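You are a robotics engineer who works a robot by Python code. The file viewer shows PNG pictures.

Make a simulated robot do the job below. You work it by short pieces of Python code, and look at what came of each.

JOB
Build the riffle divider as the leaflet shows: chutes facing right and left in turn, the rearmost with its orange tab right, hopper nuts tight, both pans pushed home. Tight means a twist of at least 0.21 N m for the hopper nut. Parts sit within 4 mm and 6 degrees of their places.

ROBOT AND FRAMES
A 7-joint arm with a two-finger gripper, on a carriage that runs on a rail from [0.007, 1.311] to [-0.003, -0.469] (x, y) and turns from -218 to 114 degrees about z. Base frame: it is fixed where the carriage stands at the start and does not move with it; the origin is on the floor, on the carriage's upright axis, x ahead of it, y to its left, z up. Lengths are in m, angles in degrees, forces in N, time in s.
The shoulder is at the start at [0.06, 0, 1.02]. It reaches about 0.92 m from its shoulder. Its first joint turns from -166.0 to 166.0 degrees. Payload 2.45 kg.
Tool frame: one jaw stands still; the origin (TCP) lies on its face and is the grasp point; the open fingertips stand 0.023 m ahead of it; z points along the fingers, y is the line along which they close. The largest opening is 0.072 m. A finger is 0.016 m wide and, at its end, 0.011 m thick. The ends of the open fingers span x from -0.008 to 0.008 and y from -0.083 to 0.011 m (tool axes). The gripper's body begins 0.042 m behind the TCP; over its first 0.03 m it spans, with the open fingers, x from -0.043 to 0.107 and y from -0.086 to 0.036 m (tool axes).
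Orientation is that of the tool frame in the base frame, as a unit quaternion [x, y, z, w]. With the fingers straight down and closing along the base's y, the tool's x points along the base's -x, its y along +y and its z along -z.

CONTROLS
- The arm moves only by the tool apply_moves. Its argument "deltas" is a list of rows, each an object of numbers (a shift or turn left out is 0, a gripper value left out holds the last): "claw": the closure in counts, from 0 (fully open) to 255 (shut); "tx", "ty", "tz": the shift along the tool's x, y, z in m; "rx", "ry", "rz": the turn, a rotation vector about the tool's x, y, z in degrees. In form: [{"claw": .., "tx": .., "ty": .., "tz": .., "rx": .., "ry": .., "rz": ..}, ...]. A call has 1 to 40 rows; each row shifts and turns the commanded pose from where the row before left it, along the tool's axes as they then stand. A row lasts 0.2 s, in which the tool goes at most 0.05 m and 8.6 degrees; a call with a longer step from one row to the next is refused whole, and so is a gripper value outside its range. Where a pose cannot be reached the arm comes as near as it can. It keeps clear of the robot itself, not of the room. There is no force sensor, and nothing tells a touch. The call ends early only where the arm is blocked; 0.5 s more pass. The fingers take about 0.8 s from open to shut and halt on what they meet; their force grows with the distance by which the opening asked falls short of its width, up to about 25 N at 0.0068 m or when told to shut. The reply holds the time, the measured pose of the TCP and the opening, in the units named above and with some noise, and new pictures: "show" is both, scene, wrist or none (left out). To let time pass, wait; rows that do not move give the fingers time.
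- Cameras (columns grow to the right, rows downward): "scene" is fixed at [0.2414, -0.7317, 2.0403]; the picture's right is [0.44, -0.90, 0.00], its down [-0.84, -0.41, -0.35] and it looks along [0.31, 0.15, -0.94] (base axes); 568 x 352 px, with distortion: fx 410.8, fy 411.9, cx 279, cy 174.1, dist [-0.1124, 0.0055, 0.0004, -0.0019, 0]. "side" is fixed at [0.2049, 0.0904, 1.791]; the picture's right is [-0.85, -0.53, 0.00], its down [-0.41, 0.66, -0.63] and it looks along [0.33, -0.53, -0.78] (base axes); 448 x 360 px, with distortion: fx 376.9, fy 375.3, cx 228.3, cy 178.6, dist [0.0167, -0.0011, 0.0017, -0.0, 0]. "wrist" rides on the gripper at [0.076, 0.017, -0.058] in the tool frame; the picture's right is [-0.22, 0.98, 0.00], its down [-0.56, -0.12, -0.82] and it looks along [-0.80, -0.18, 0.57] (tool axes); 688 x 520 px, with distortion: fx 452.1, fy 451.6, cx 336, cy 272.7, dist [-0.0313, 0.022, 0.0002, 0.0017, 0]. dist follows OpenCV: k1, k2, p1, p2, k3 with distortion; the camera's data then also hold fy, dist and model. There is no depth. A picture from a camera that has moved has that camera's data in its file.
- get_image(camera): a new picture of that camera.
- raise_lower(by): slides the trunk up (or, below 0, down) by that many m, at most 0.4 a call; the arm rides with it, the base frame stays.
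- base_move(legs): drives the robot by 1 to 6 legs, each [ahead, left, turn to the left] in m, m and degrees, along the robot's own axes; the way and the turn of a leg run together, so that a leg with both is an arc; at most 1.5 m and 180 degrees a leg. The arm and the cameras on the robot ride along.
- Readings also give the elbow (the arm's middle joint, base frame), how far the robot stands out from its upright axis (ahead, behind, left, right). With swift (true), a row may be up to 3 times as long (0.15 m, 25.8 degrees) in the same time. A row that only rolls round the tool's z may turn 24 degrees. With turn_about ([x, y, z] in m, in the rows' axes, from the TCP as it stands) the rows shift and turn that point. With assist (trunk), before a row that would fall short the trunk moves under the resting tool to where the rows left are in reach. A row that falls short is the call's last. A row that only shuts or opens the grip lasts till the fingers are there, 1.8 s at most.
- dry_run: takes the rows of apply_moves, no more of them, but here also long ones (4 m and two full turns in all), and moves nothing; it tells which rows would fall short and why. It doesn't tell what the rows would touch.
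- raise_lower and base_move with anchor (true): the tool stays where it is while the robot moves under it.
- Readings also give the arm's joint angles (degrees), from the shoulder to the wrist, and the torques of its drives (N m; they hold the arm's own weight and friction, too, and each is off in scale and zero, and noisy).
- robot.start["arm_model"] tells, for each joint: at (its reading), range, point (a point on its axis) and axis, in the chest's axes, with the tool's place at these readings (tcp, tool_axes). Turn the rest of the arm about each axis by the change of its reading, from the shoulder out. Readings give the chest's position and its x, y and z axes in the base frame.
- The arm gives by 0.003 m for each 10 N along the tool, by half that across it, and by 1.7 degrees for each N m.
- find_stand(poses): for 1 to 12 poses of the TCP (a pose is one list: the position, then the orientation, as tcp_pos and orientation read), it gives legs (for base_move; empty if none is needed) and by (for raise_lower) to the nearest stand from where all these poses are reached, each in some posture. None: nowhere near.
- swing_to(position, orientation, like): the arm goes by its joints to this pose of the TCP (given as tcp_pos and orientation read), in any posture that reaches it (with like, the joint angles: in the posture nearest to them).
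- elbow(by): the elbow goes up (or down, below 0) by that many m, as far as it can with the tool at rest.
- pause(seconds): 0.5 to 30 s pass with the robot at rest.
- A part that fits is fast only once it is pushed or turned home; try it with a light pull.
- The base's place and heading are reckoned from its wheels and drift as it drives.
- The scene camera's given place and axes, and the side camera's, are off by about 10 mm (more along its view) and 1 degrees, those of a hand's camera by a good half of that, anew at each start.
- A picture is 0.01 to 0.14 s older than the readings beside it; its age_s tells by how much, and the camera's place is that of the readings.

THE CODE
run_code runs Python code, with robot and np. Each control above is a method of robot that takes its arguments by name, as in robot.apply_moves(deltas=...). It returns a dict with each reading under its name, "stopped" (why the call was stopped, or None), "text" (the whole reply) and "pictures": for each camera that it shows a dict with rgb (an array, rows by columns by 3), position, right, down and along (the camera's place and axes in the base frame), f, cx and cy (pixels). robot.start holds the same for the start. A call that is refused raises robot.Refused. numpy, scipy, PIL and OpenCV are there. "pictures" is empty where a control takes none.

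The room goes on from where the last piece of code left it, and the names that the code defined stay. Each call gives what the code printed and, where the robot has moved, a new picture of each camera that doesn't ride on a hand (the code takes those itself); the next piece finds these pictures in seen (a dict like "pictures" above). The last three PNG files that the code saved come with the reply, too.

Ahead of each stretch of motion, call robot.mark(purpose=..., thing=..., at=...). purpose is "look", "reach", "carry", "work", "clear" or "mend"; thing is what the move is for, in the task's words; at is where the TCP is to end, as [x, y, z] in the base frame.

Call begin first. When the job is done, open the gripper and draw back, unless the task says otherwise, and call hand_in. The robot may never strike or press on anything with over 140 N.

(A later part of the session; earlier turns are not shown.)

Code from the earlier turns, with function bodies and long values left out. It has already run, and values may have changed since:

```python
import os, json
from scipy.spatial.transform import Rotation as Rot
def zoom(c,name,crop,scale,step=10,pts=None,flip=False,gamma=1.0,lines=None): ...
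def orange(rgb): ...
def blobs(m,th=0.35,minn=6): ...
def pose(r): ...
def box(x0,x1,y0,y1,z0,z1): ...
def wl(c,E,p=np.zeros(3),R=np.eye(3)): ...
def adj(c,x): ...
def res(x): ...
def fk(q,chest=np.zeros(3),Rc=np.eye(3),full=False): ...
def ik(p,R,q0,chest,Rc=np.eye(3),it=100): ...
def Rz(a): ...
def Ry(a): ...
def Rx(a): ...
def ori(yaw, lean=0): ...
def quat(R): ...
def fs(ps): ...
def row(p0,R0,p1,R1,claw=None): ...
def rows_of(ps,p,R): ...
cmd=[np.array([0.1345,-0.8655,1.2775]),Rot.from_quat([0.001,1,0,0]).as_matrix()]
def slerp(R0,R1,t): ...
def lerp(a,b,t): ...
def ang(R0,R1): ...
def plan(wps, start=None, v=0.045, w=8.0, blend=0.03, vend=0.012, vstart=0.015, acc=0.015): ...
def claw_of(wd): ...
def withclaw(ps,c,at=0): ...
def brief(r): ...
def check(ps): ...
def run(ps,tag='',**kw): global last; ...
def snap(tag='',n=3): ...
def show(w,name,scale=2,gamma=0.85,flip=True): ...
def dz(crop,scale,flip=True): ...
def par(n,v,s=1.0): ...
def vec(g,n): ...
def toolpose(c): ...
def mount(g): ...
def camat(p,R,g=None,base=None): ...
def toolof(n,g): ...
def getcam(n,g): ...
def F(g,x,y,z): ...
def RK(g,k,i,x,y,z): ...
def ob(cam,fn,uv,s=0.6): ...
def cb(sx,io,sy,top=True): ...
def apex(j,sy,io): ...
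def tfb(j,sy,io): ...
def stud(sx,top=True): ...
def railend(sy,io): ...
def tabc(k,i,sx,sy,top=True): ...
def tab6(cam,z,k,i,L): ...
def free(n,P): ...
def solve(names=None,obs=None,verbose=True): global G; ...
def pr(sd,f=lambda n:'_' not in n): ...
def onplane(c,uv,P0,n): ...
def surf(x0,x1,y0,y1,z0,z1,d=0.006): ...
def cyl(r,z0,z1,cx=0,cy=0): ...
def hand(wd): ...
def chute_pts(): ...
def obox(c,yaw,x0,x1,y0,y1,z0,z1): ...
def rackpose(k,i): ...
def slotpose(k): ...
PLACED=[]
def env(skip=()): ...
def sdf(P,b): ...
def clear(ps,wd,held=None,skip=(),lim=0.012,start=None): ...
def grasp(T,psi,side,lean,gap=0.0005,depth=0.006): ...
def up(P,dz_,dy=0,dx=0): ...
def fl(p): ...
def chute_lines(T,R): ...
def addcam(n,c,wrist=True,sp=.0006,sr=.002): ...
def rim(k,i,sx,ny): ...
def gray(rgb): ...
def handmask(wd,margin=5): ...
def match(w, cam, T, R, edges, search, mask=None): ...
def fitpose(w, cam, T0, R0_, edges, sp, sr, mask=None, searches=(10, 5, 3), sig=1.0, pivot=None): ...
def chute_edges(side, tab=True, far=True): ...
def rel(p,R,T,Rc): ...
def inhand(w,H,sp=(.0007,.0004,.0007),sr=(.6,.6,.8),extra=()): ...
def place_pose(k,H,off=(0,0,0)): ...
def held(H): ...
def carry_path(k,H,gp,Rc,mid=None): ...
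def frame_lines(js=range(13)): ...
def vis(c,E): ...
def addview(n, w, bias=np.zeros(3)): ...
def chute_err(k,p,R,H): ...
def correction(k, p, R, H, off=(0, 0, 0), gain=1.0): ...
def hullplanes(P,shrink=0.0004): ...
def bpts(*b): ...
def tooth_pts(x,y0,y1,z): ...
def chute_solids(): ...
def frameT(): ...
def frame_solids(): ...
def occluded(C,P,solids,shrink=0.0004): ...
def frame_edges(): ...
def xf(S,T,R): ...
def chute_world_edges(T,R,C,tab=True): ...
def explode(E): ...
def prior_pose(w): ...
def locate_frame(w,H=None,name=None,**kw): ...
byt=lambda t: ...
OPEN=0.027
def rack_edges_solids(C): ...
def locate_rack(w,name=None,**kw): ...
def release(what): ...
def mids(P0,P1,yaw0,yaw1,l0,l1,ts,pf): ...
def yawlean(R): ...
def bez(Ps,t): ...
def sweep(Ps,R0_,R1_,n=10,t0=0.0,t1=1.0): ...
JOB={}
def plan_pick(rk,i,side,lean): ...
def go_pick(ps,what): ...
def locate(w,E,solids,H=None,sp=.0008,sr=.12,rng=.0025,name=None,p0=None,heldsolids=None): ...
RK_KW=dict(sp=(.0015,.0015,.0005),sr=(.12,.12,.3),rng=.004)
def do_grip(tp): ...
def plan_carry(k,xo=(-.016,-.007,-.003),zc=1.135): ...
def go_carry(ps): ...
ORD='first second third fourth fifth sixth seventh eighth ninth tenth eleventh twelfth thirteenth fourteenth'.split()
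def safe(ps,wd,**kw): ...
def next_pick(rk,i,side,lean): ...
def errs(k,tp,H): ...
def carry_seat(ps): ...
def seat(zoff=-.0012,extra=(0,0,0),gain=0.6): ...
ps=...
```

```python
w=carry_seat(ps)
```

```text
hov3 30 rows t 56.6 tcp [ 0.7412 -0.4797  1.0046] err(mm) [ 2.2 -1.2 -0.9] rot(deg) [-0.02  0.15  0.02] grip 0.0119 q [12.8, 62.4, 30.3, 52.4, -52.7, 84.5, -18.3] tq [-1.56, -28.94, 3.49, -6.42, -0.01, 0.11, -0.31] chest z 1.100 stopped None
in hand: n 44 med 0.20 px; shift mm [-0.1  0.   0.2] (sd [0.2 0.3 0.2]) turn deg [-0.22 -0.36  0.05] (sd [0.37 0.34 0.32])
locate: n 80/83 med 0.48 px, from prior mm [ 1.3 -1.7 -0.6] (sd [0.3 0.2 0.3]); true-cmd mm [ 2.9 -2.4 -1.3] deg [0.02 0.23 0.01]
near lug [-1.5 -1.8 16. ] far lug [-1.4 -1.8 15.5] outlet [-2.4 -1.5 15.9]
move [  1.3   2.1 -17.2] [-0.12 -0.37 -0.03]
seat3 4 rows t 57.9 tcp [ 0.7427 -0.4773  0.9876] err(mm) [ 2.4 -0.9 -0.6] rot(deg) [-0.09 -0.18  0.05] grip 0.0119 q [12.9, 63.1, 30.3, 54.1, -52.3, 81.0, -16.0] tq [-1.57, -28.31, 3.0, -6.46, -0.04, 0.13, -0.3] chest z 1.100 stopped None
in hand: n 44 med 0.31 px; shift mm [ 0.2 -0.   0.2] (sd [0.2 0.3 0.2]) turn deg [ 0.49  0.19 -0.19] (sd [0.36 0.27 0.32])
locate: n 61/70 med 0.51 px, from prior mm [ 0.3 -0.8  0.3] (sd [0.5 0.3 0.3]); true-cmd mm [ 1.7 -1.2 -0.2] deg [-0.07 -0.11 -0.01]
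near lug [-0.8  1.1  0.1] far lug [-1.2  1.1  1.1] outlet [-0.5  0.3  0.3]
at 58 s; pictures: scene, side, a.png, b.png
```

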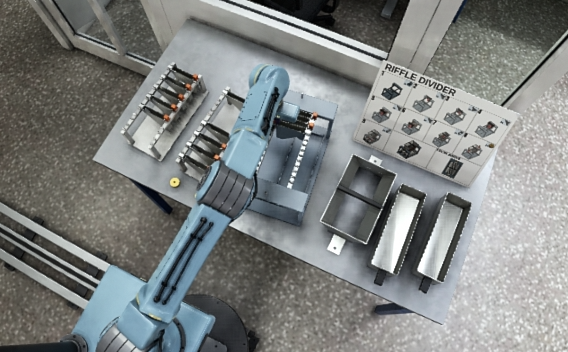

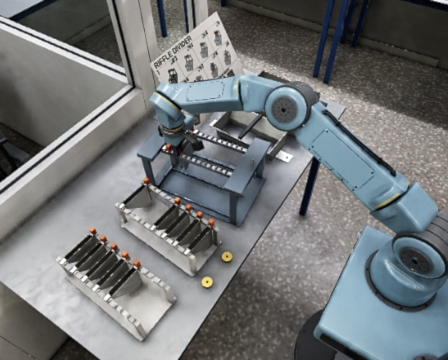

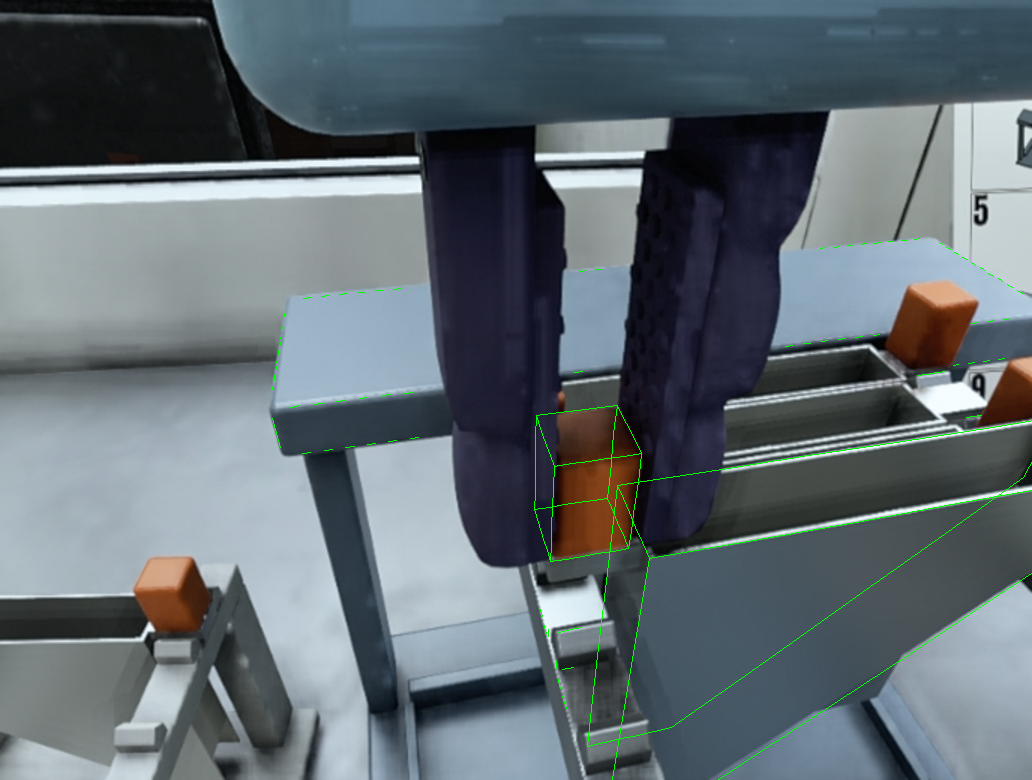

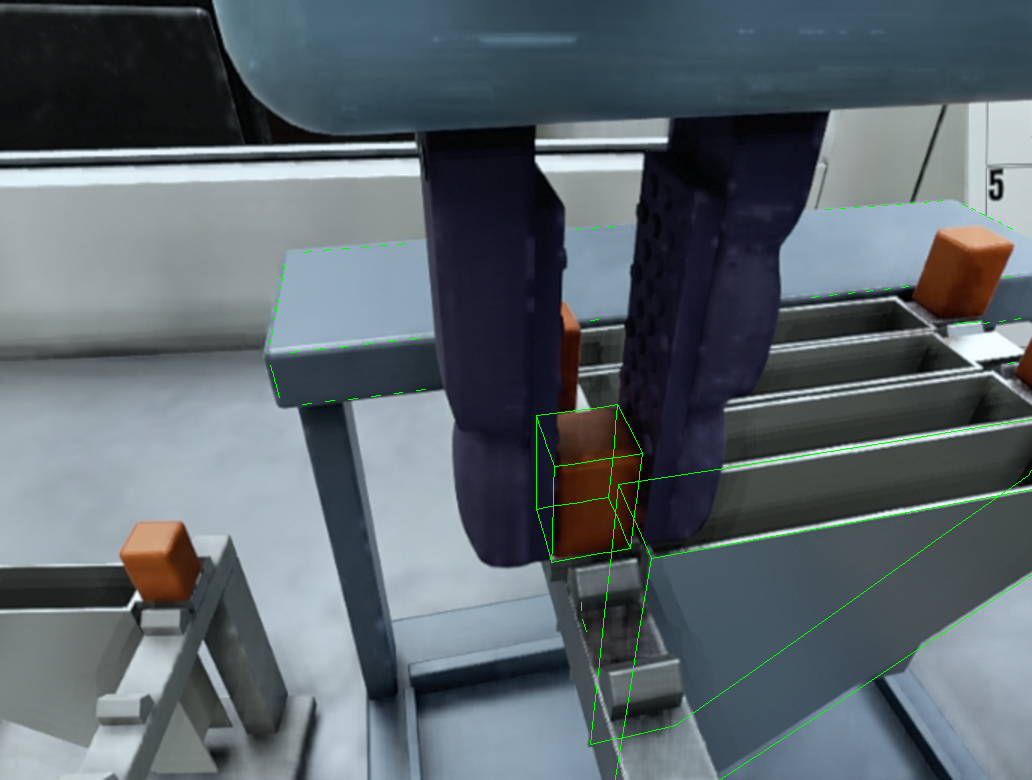

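```python
def cycle(rk,i,side,lean,**kw):
    k=JOB['k']+1
    if not next_pick(rk,i,side,lean): print('pick offset large'); return
    w=do_grip(JOB['tp'])
    if not .011<w['grip']<.0132: print('odd grip'); return
    os.replace('b.png','c.png')
    ps=plan_carry(k,**kw); safe(ps,.012); return carry_seat(ps)
BIAS={0:np.array([.0017,-.0019,-.001]),1:np.array([.002,-.002,-.001])}
w=cycle('B',3,1,0)
```

```text
open 1 rows t 58.4 tcp [ 0.7428 -0.4772  0.9875] err(mm) [ 2.5 -0.8 -0.7] rot(deg) [-0.1  -0.07  0.05] grip 0.0273 q [12.9, 63.1, 30.3, 54.0, -52.3, 81.1, -16.0] tq [-1.15, -28.35, 3.02, -6.16, -0.02, -0.04, -0.28] chest z 1.100 stopped None
8 reach 0.675;  | every row is in reach
pre4 8 rows t 60.4 tcp [ 0.6741 -0.365   0.939 ] err(mm) [-0.1 -1.4 -4. ] rot(deg) [ 0.11 -0.12  0.11] grip 0.0273 q [7.4, 58.4, 30.9, 76.1, -49.6, 63.3, 17.6] tq [-1.28, -26.3, 3.71, -5.29, 0.07, 0.08, -0.31] chest z 1.100 stopped None
locate: n 95/110 med 0.22 px, from prior mm [ 0.4 -0.2 -0.5] (sd [0.2 0.2 0.3]); true-cmd mm [ 0.5 -1.4 -2.7] deg [ 0.15 -0.02  0.21]
grip4 4 rows t 62.1 tcp [ 0.6727 -0.365   0.916 ] err(mm) [-0.8  0.2 -1.6] rot(deg) [-0.08 -0.01  0.09] grip 0.0119 q [6.8, 60.3, 29.8, 76.3, -49.8, 61.0, 19.3] tq [-1.72, -25.93, 3.44, -5.06, 0.06, 0.19, -0.3] chest z 1.100 stopped None
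in hand: n 47 med 0.16 px; shift mm [-1.2  0.   0. ] (sd [0.3 0.4 0.3]) turn deg [-0.05  0.29 -0.16] (sd [0.31 0.26 0.26])
[ 0.0012 -0.006   0.0075] [-0.03    0.2935 -0.1589]
15 all: reach 0.697; held-rail1 0.9@10, held-rail-1 4.6@10, held-bodyk3 6.5@10, held-tabk3 8.4@10 
   cruise: reach 0.694;  | every row is in reach
hov4 15 rows t 65.6 tcp [ 0.7341 -0.5855  1.0055] err(mm) [ 0.5 -0.8 -0.5] rot(deg) [ 0.04  0.06 -0.31] grip 0.0119 q [21.7, 63.0, 30.7, 51.4, -53.0, 84.7, -27.3] tq [-1.2, -29.27, 3.15, -6.65, 0.04, 0.1, -0.32] chest z 1.102 stopped None
in hand: n 49 med 0.17 px; shift mm [ 0.1 -0.  -0.1] (sd [0.2 0.3 0.2]) turn deg [-0.17  0.23 -0.16] (sd [0.36 0.31 0.29])
locate: n 78/85 med 0.88 px, from prior mm [ 0.  -1.1 -0.7] (sd [0.2 0.2 0.3]); true-cmd mm [ 0.7 -2.  -1.5] deg [-0.05  0.12 -0.19]
near lug [-4.1  1.4 15.4] far lug [-3.4  1.4 15. ] outlet [-4.5  1.1 15.3]
move [  4.3  -1.1 -16.6] [ 0.15 -0.2   0.21]
seat4 4 rows t 66.8 tcp [ 0.737  -0.5868  0.9896] err(mm) [-0.9 -0.9  0.2] rot(deg) [-0.1   0.26 -0.07] grip 0.0119 q [21.3, 64.7, 30.3, 50.2, -53.0, 83.9, -27.6] tq [-2.24, -28.03, 3.37, -6.28, 0.01, -0.46, -0.34] chest z 1.102 stopped None
in hand: n 49 med 0.21 px; shift mm [ 0.1 -0.  -0.1] (sd [0.2 0.3 0.2]) turn deg [-0.24  0.19 -0.26] (sd [0.35 0.26 0.29])
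locate: n 64/74 med 0.80 px, from prior mm [ 0.3 -1.2 -0.1] (sd [0.2 0.2 0.3]); true-cmd mm [ 0.  -1.4 -0.3] deg [-0.15  0.37  0.01]
near lug [-0.6  0.4 -0.1] far lug [-0.2  0.4 -0.8] outlet [-1.4 -0.1 -0.2]
at 67 s; pictures: scene, side, c.png, a.png, b.png
```

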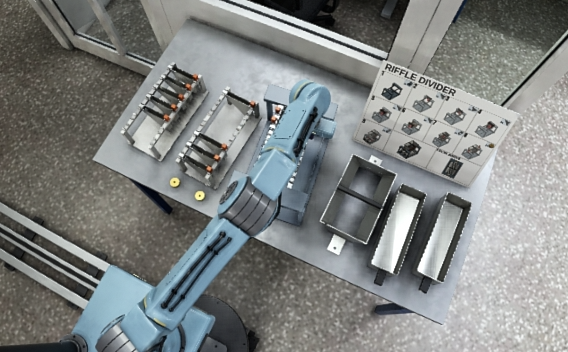

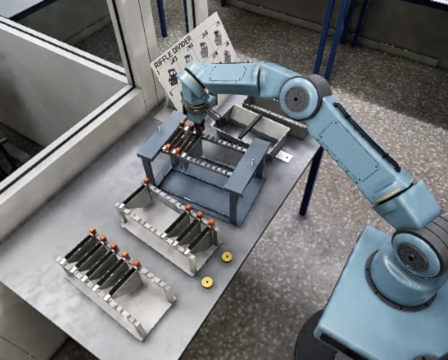

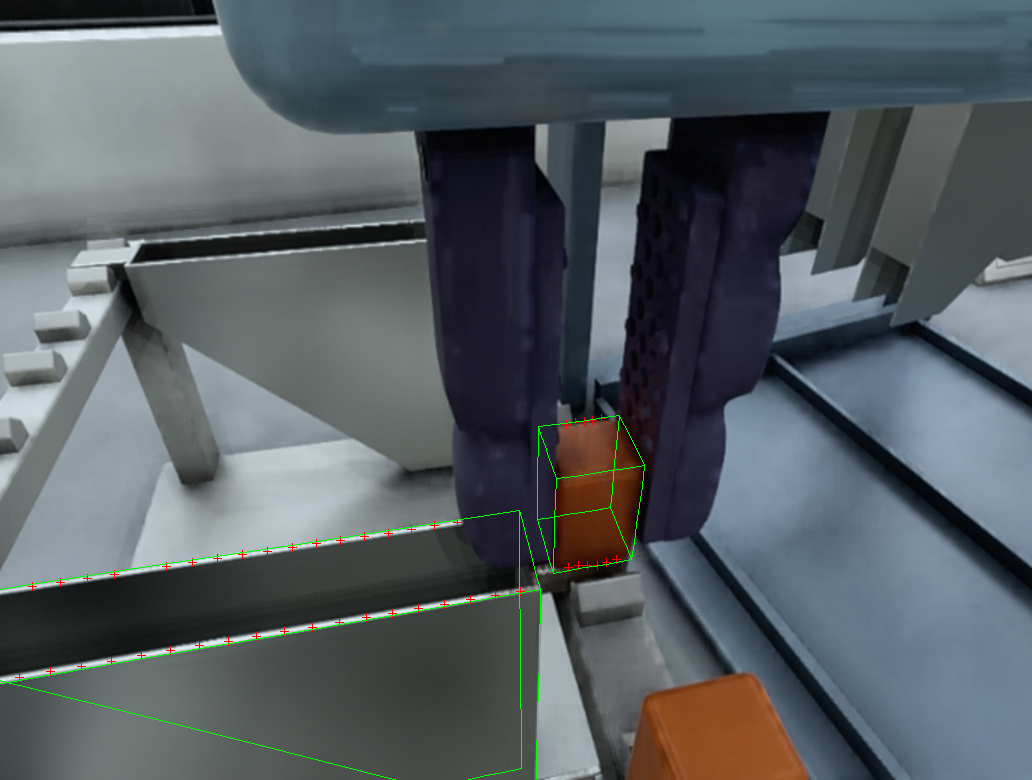

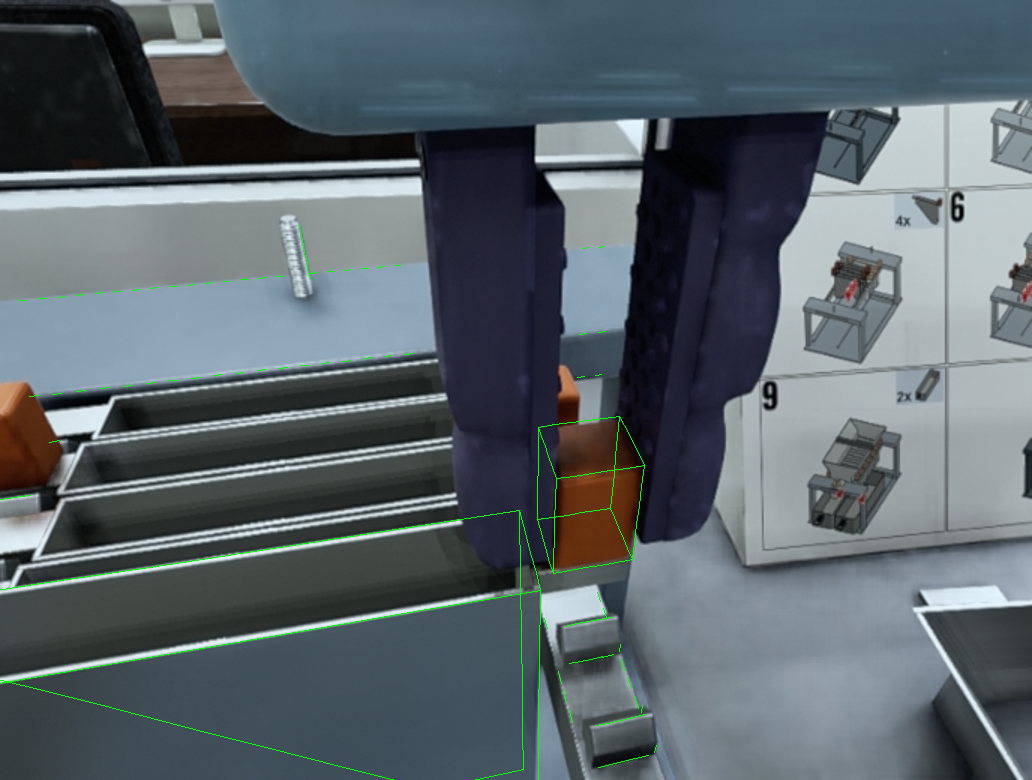

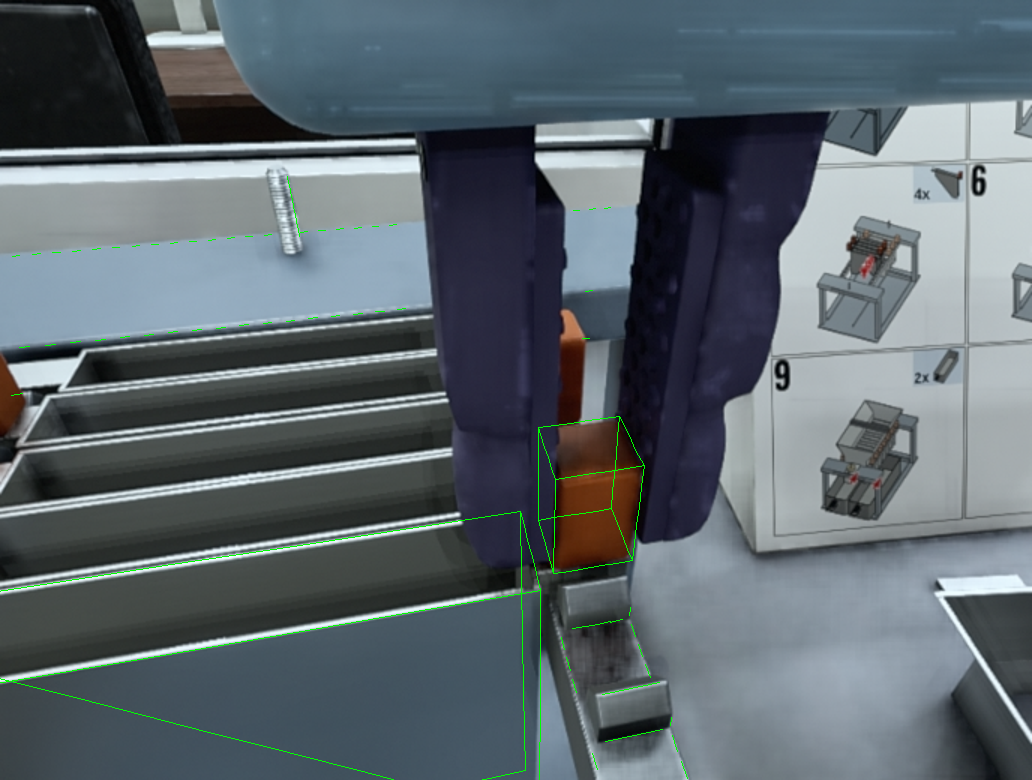

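```python
_inhand=inhand
def inhand(w,H,sp=(.0007,.0004,.0007),sr=(.6,.6,.8),extra=()):
    return _inhand(w,H,sp,(min(sr[0],.3),.12,sr[2]),extra)
w=cycle('A',2,-1,0)
```

```text
open 1 rows t 67.4 tcp [ 0.7378 -0.5872  0.9883] err(mm) [-0.1 -1.3 -1.1] rot(deg) [ 0.03 -0.08  0.05] grip 0.0271 q [21.6, 64.6, 30.6, 50.6, -52.8, 83.1, -27.3] tq [-1.28, -28.24, 3.03, -6.3, 0.02, 0.01, -0.28] chest z 1.102 stopped None
25 reach 0.694;  | every row is in reach
pre5 25 rows t 72.9 tcp [ 0.6443 -0.1688  0.9405] err(mm) [ 1.4 -1.6 -2.5] rot(deg) [-0.11  0.   -0.12] grip 0.0271 q [-5.1, 68.5, 50.2, 65.4, -73.7, 79.5, -144.5] tq [-0.78, -27.55, 6.24, -4.28, 0.3, -0.12, -0.24] chest z 1.101 stopped None
locate: n 62/84 med 0.26 px, from prior mm [ 2.6 -0.3 -0.2] (sd [0.3 0.2 0.4]); true-cmd mm [ 3.5 -1.1 -2.1] deg [-0.14 -0.06  0.02]
pick offset large
at 73 s; pictures: scene, side, a.png
```

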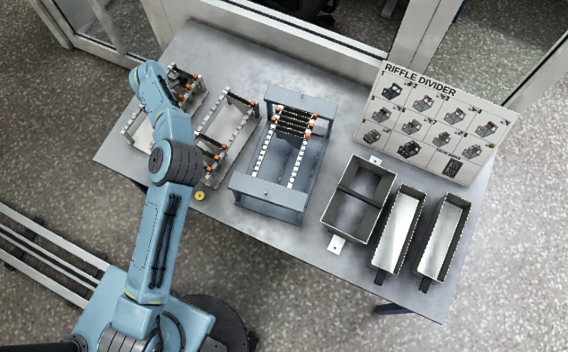

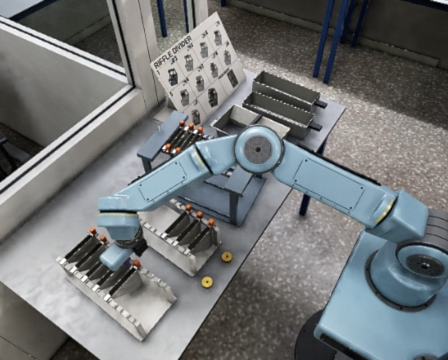

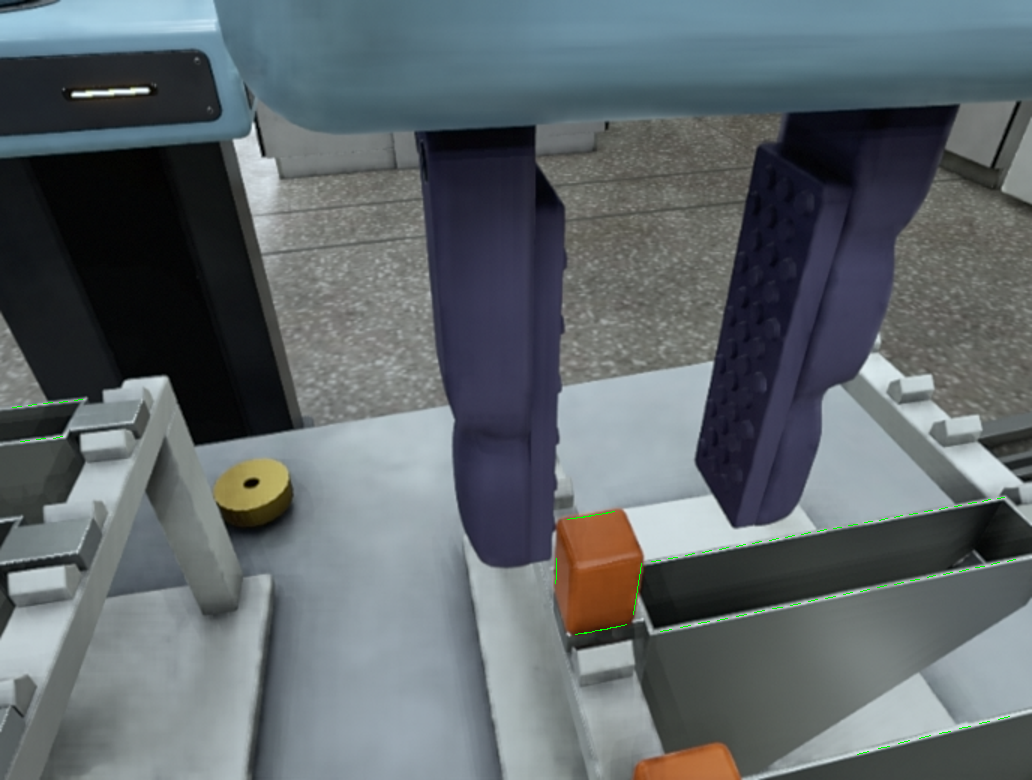

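```python
def finish(k,**kw):
    w=do_grip(JOB['tp'])
    if not .011<w['grip']<.0132: print('odd grip'); return
    os.replace('b.png','c.png')
    ps=plan_carry(k,**kw); safe(ps,.012); return carry_seat(ps)
PB={('A',-1):np.array([.0027,-.001,-.0016]),('B',1):np.array([.001,-.0015,-.002]),('A',1):np.array([.0015,-.001,-.0016]),('B',-1):np.array([.002,-.001,-.0016])}
def plan_pick(rk,i,side,lean,zt=1.035):
    T,psi=rackpose(rk,i); gp=grasp(T,psi,side,lean); gb=(gp[0]-PB[rk,side],gp[1]); pre=up(gb,0.028,0.003)
    a=up(cmd,0.008,0.002); b=up(cmd,0.03,0.003)
    c=up(gb,0.06,0.003); zt=max(b[0][2]+.02,zt)
    Ps=[b[0],[b[0][0],b[0][1],zt+.02],[c[0][0],c[0][1],zt+.04],c[0]]
    ps=plan([a+(.004,),b+(.015,)]+sweep(Ps,b[1],c[1])+[c+(.015,),pre],vstart=.01)
    JOB.update(rk=rk,i=i,side=side,lean=lean,gp=gp,pre=pre)
    print(len(ps),clear(ps[2:],OPEN,start=ps[1]),'| at grasp:',clear([gp],OPEN,start=pre,skip=('tab%s%d'%(rk,i),'body%s%d'%(rk,i),'rack'))); return ps
def next_pick(rk,i,side,lean):
    k=JOB['k']; release(ORD[k]+' chute'); PLACED.append(k)
    ps=plan_pick(rk,i,side,lean); safe(ps,OPEN)
    w=go_pick(ps,ORD[k+1]+' chute'); tp=locate_rack(w,'a.png',**RK_KW); JOB['tp']=tp
    return np.abs(tp[0]-cmd[0]-PB[rk,side]).max()<.003
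w=finish(5)
```

```text
grip5 4 rows t 74.4 tcp [ 0.6414 -0.1643  0.9153] err(mm) [ 1.8 -1.3 -1.8] rot(deg) [-0.02  0.05 -0.1 ] grip 0.0121 q [-5.6, 70.6, 49.6, 65.7, -73.8, 76.9, -142.5] tq [-1.03, -27.65, 6.09, -4.13, 0.23, 0.0, -0.25] chest z 1.101 stopped None
in hand: n 35 med 0.17 px; shift mm [-0.2  0.   0.3] (sd [0.3 0.4 0.3]) turn deg [-0.12 -0.02 -0.19] (sd [0.26 0.12 0.23])
[-0.0002 -0.006   0.0072] [-0.1207 -0.0095 -0.1856]
30 all: reach 0.669; held-rail1 0.4@25, held-rail-1 2.9@25, held-bodyk4 6.8@25, held-tabk4 9.3@25 
   cruise: reach 0.669;  | every row is in reach
hov5 30 rows t 80.8 tcp [ 0.706  -0.4836  1.0044] err(mm) [ 1.5 -1.6 -1.3] rot(deg) [ 0.13 -0.2  -0.11] grip 0.0121 q [16.4, 56.4, 31.0, 66.8, -49.6, 75.3, -11.8] tq [-1.46, -27.62, 3.47, -5.95, 0.03, 0.01, -0.27] chest z 1.100 stopped None
in hand: n 44 med 0.24 px; shift mm [-0.1  0.   0.1] (sd [0.2 0.3 0.2]) turn deg [-0.16 -0.04  0.03] (sd [0.26 0.12 0.24])
locate: n 91/95 med 0.62 px, from prior mm [-0.  -0.3 -0.4] (sd [0.3 0.2 0.3]); true-cmd mm [ 1.2 -1.1 -1.8] deg [ 0.16 -0.04 -0.02]
near lug [-3.6 -0.4 15.3] far lug [-3.6 -0.4 14.7] outlet [-3.6  0.1 15.2]
move [  3.9   0.9 -16.5] [-0.19 -0.01 -0.  ]
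seat5 4 rows t 81.9 tcp [ 0.7084 -0.4817  0.9885] err(mm) [ 0.1 -0.6 -0.7] rot(deg) [-0.14 -0.21 -0.22] grip 0.0121 q [15.8, 57.9, 30.3, 66.2, -49.8, 74.0, -11.0] tq [-0.84, -27.02, 3.68, -6.18, -0.07, -0.28, -0.32] chest z 1.100 stopped None
in hand: n 42 med 0.32 px; shift mm [ 0.2 -0.   0.2] (sd [0.2 0.3 0.2]) turn deg [0.25 0.03 0.05] (sd [0.26 0.12 0.24])
locate: n 80/86 med 0.34 px, from prior mm [ 0.6 -0.2  0.3] (sd [0.3 0.3 0.3]); true-cmd mm [ 1.  -0.9 -0.8] deg [-0.05 -0.02 -0.11]
near lug [-0.1  0.   0. ] far lug [-0.1  0.   0.6] outlet [-0.1 -0.5  0.1]
at 82 s; pictures: scene, side, c.png, a.png, b.png
```

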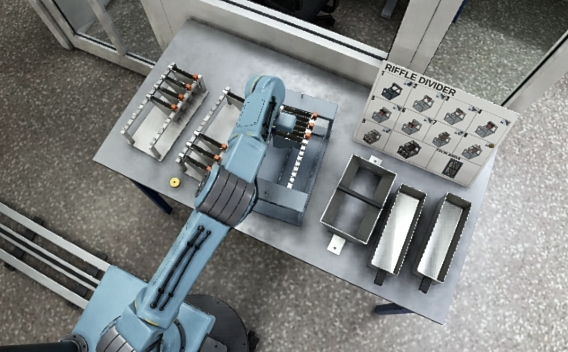

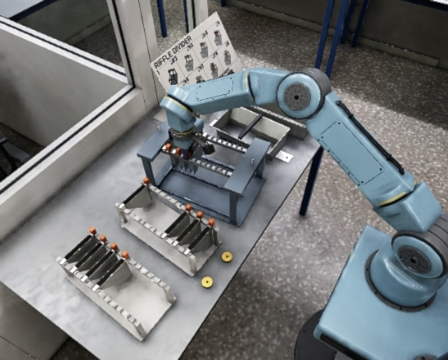

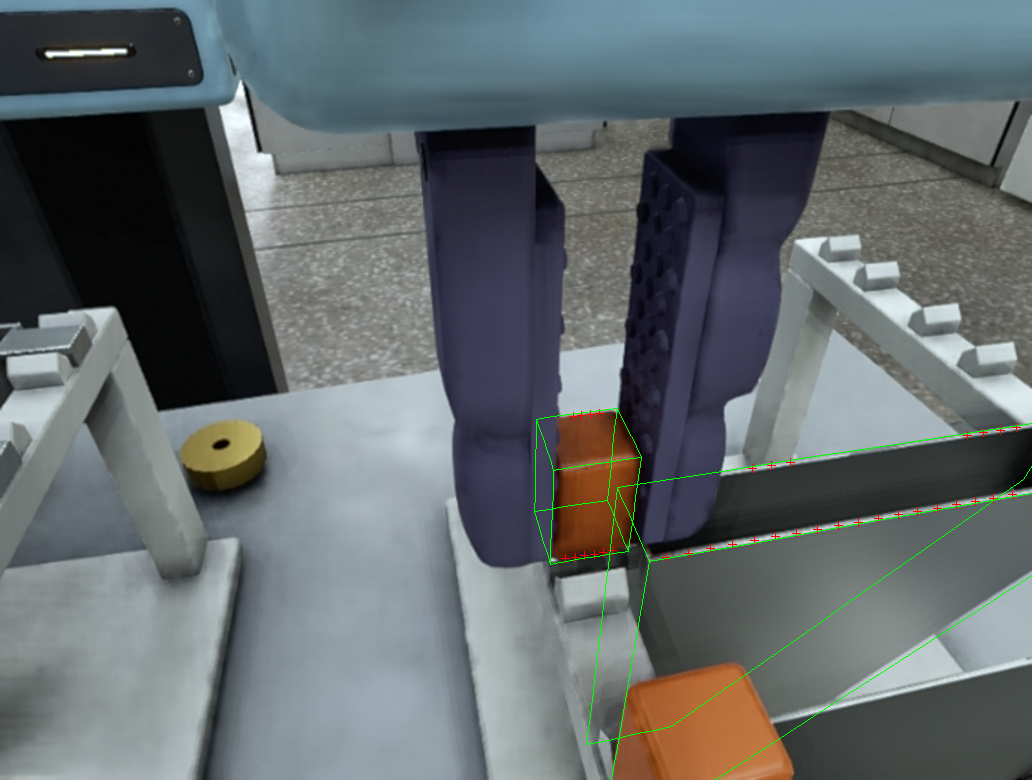

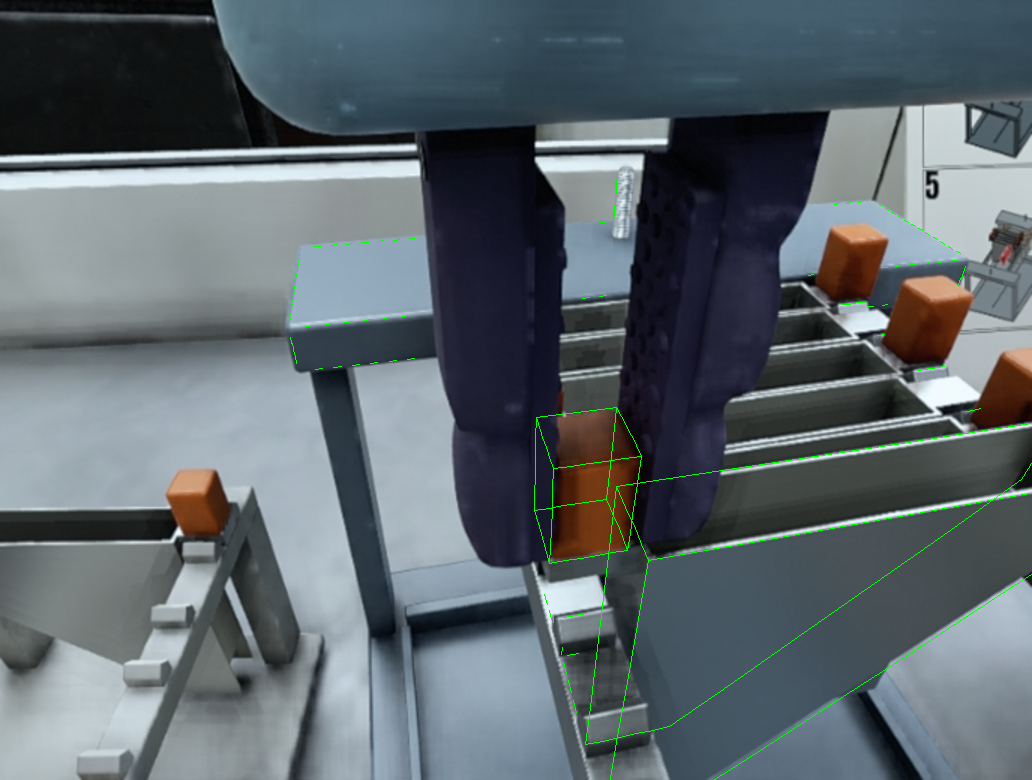

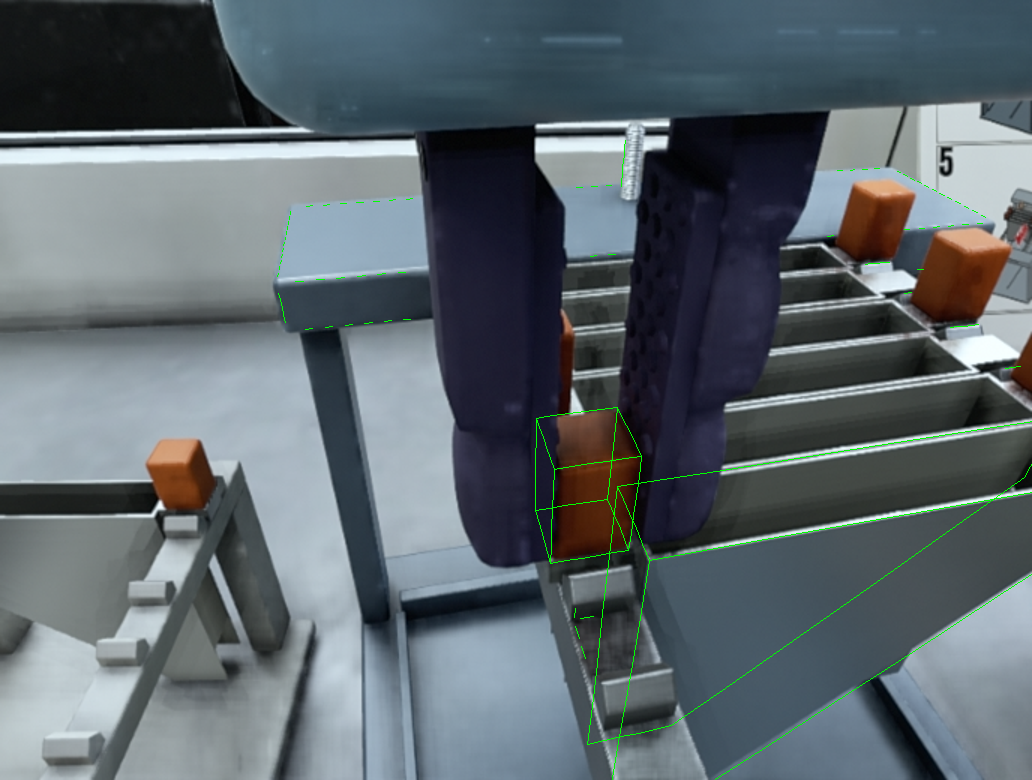

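```python
BIAS={0:np.array([.0012,-.0018,-.0012]),1:np.array([.0016,-.0014,-.0014])}
w=cycle('B',2,1,0)
```

```text
open 1 rows t 82.5 tcp [ 0.7084 -0.4816  0.9884] err(mm) [ 0.1 -0.5 -0.8] rot(deg) [ 0.09 -0.2  -0.11] grip 0.0273 q [15.8, 57.9, 30.4, 66.2, -49.8, 73.9, -11.0] tq [-0.85, -27.32, 3.52, -5.4, -0.03, -0.06, -0.29] chest z 1.100 stopped None
8 reach 0.642;  | at grasp: reach 0.583; 
pre6 8 rows t 84.6 tcp [ 0.6324 -0.3593  0.944 ] err(mm) [ 0.9 -0.5 -1. ] rot(deg) [-0.23 -0.11  0.34] grip 0.0273 q [7.1, 52.9, 29.0, 87.3, -46.4, 56.1, 22.8] tq [-0.82, -24.8, 3.67, -4.77, 0.12, 0.14, -0.23] chest z 1.100 stopped None
locate: n 108/113 med 0.34 px, from prior mm [ 0.6 -0.8 -0.4] (sd [0.2 0.2 0.4]); true-cmd mm [ 0.9 -1.1 -1.2] deg [-0.17  0.08  0.37]
grip6 4 rows t 86.1 tcp [ 0.6314 -0.3636  0.9139] err(mm) [ 0.  -1.4 -2.3] rot(deg) [-0.07 -0.16  0.14] grip 0.0120 q [7.7, 55.9, 29.2, 87.8, -48.5, 52.7, 26.2] tq [-1.58, -24.9, 3.67, -4.57, 0.11, 0.08, -0.23] chest z 1.101 stopped None
in hand: n 47 med 0.14 px; shift mm [-0.5 -0.   0.6] (sd [0.3 0.4 0.3]) turn deg [0.04 0.   0.09] (sd [0.25 0.12 0.22])
[ 0.0005 -0.006   0.0069] [0.0389 0.0017 0.0871]
16 all: reach 0.665; held-rail1 1.1@11, held-rail-1 4.5@11, held-bodyk5 6.0@11, held-tabk5 7.9@11 
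   cruise: reach 0.665;  | every row is in reach
hov6 16 rows t 89.8 tcp [ 0.6991 -0.589   1.0046] err(mm) [-0.6 -0.7 -1. ] rot(deg) [-0.07 -0.11 -0.18] grip 0.0120 q [25.5, 57.4, 31.4, 64.6, -50.7, 77.0, -21.6] tq [-1.33, -27.45, 3.5, -5.89, 0.14, 0.1, -0.29] chest z 1.100 stopped None
in hand: n 47 med 0.15 px; shift mm [-0.  0.  0.] (sd [0.2 0.3 0.2]) turn deg [-0.07  0.03 -0.08] (sd [0.25 0.12 0.22])
locate: n 89/104 med 0.76 px, from prior mm [-0.4  0.  -0.9] (sd [0.2 0.2 0.3]); true-cmd mm [-0.5 -0.3 -1.9] deg [-0.19  0.13 -0.12]
near lug [-4.7  3.  15.3] far lug [-4.3  3.  14.9] outlet [-4.9  2.6 15.3]
move [  5.1  -2.6 -16.5] [ 0.16 -0.09  0.12]
seat6 4 rows t 91.0 tcp [ 0.7053 -0.5914  0.9876] err(mm) [ 0.5 -0.4 -1.5] rot(deg) [ 0.22  0.12 -0.07] grip 0.0120 q [25.3, 59.5, 31.1, 63.1, -50.5, 76.2, -22.2] tq [0.14, -27.62, 2.69, -6.4, -0.49, -0.45, -0.27] chest z 1.100 stopped None
in hand: n 48 med 0.53 px; shift mm [-0.3 -0.   0.4] (sd [0.2 0.3 0.2]) turn deg [ 0.35 -0.05  0.12] (sd [0.26 0.12 0.23])
locate: n 75/82 med 0.77 px, from prior mm [-0.2 -0.9 -0.3] (sd [0.2 0.2 0.3]); true-cmd mm [ 0.1 -1.3 -1.5] deg [0.16 0.19 0.06]
near lug [ 0.5 -0.7 -0.4] far lug [ 0.1 -0.7  0.7] outlet [ 0.3  0.2 -0.2]
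at 91 s; pictures: scene, side, c.png, a.png, b.png
```

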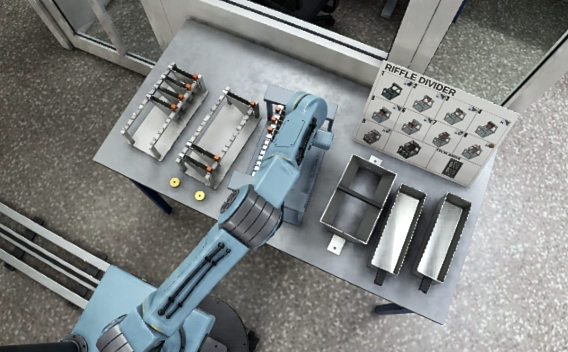

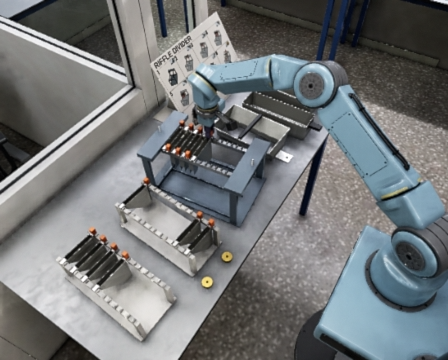

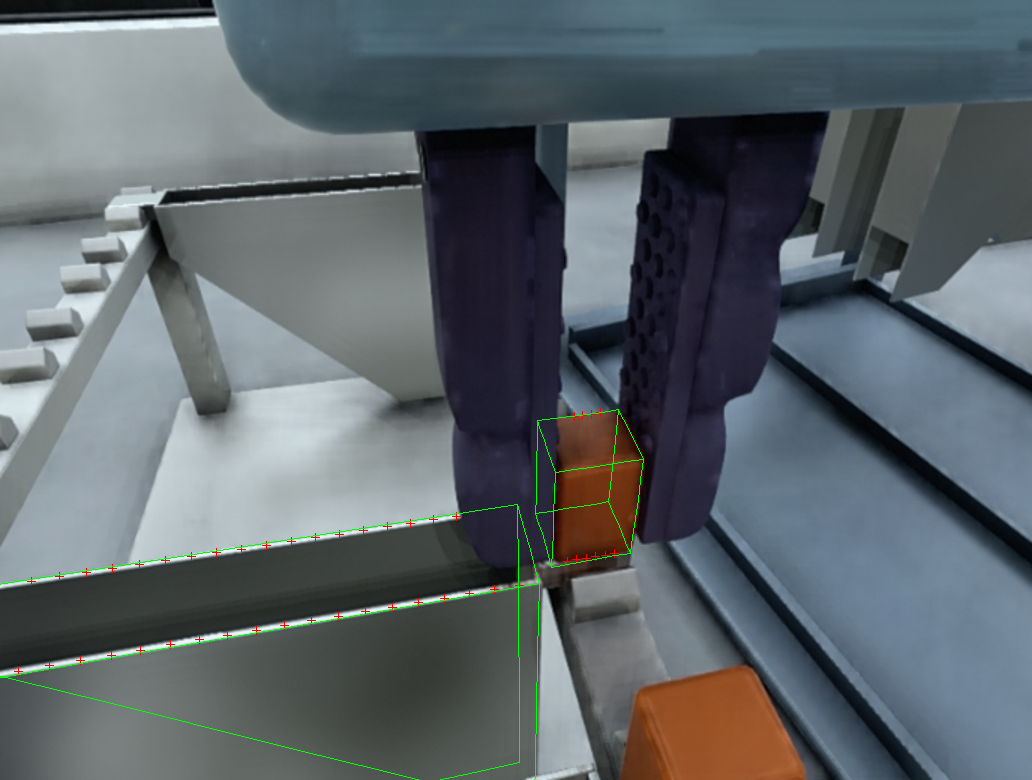

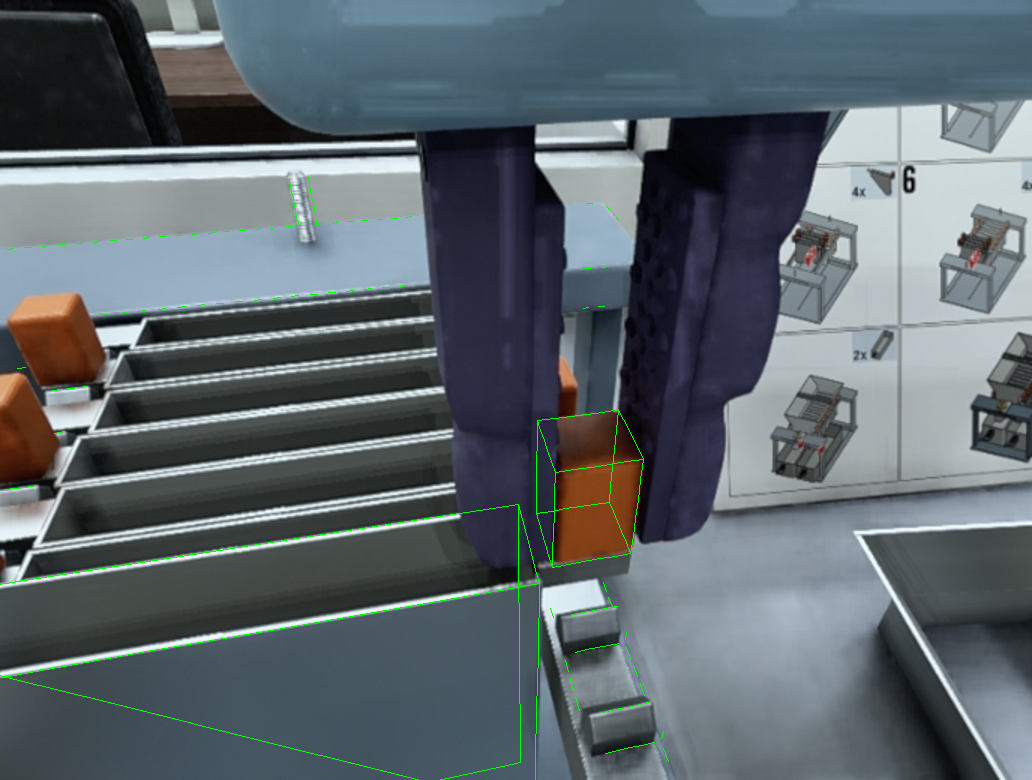

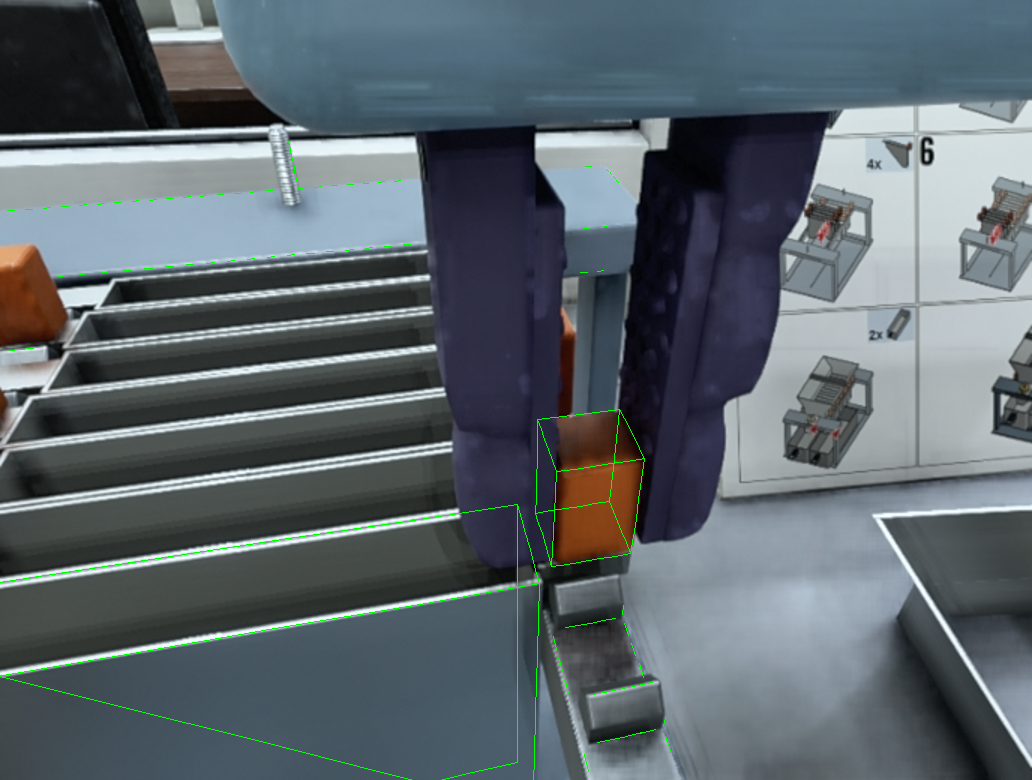

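```python
w6=byt('hov6'); w5=byt('seat5')
c=camat(*w6['true']); zoom(w6,'a.png',(220,0,360,160),8,flip=True,gamma=0.7,lines=wl(c,[e[:2] for e in frame_edges() if np.linalg.norm(e[0]-c['position'])<.14 and e[0][0]>c['position'][0]+.03]))
c=camat(*w5['true']); zoom(w5,'b.png',(200,0,360,160),8,flip=True,gamma=0.7,lines=wl(c,[e[:2] for e in frame_edges() if np.linalg.norm(e[0]-c['position'])<.12 and e[0][0]>c['position'][0]+.03]))
```

```text
at 91 s; pictures: a.png, b.png
```

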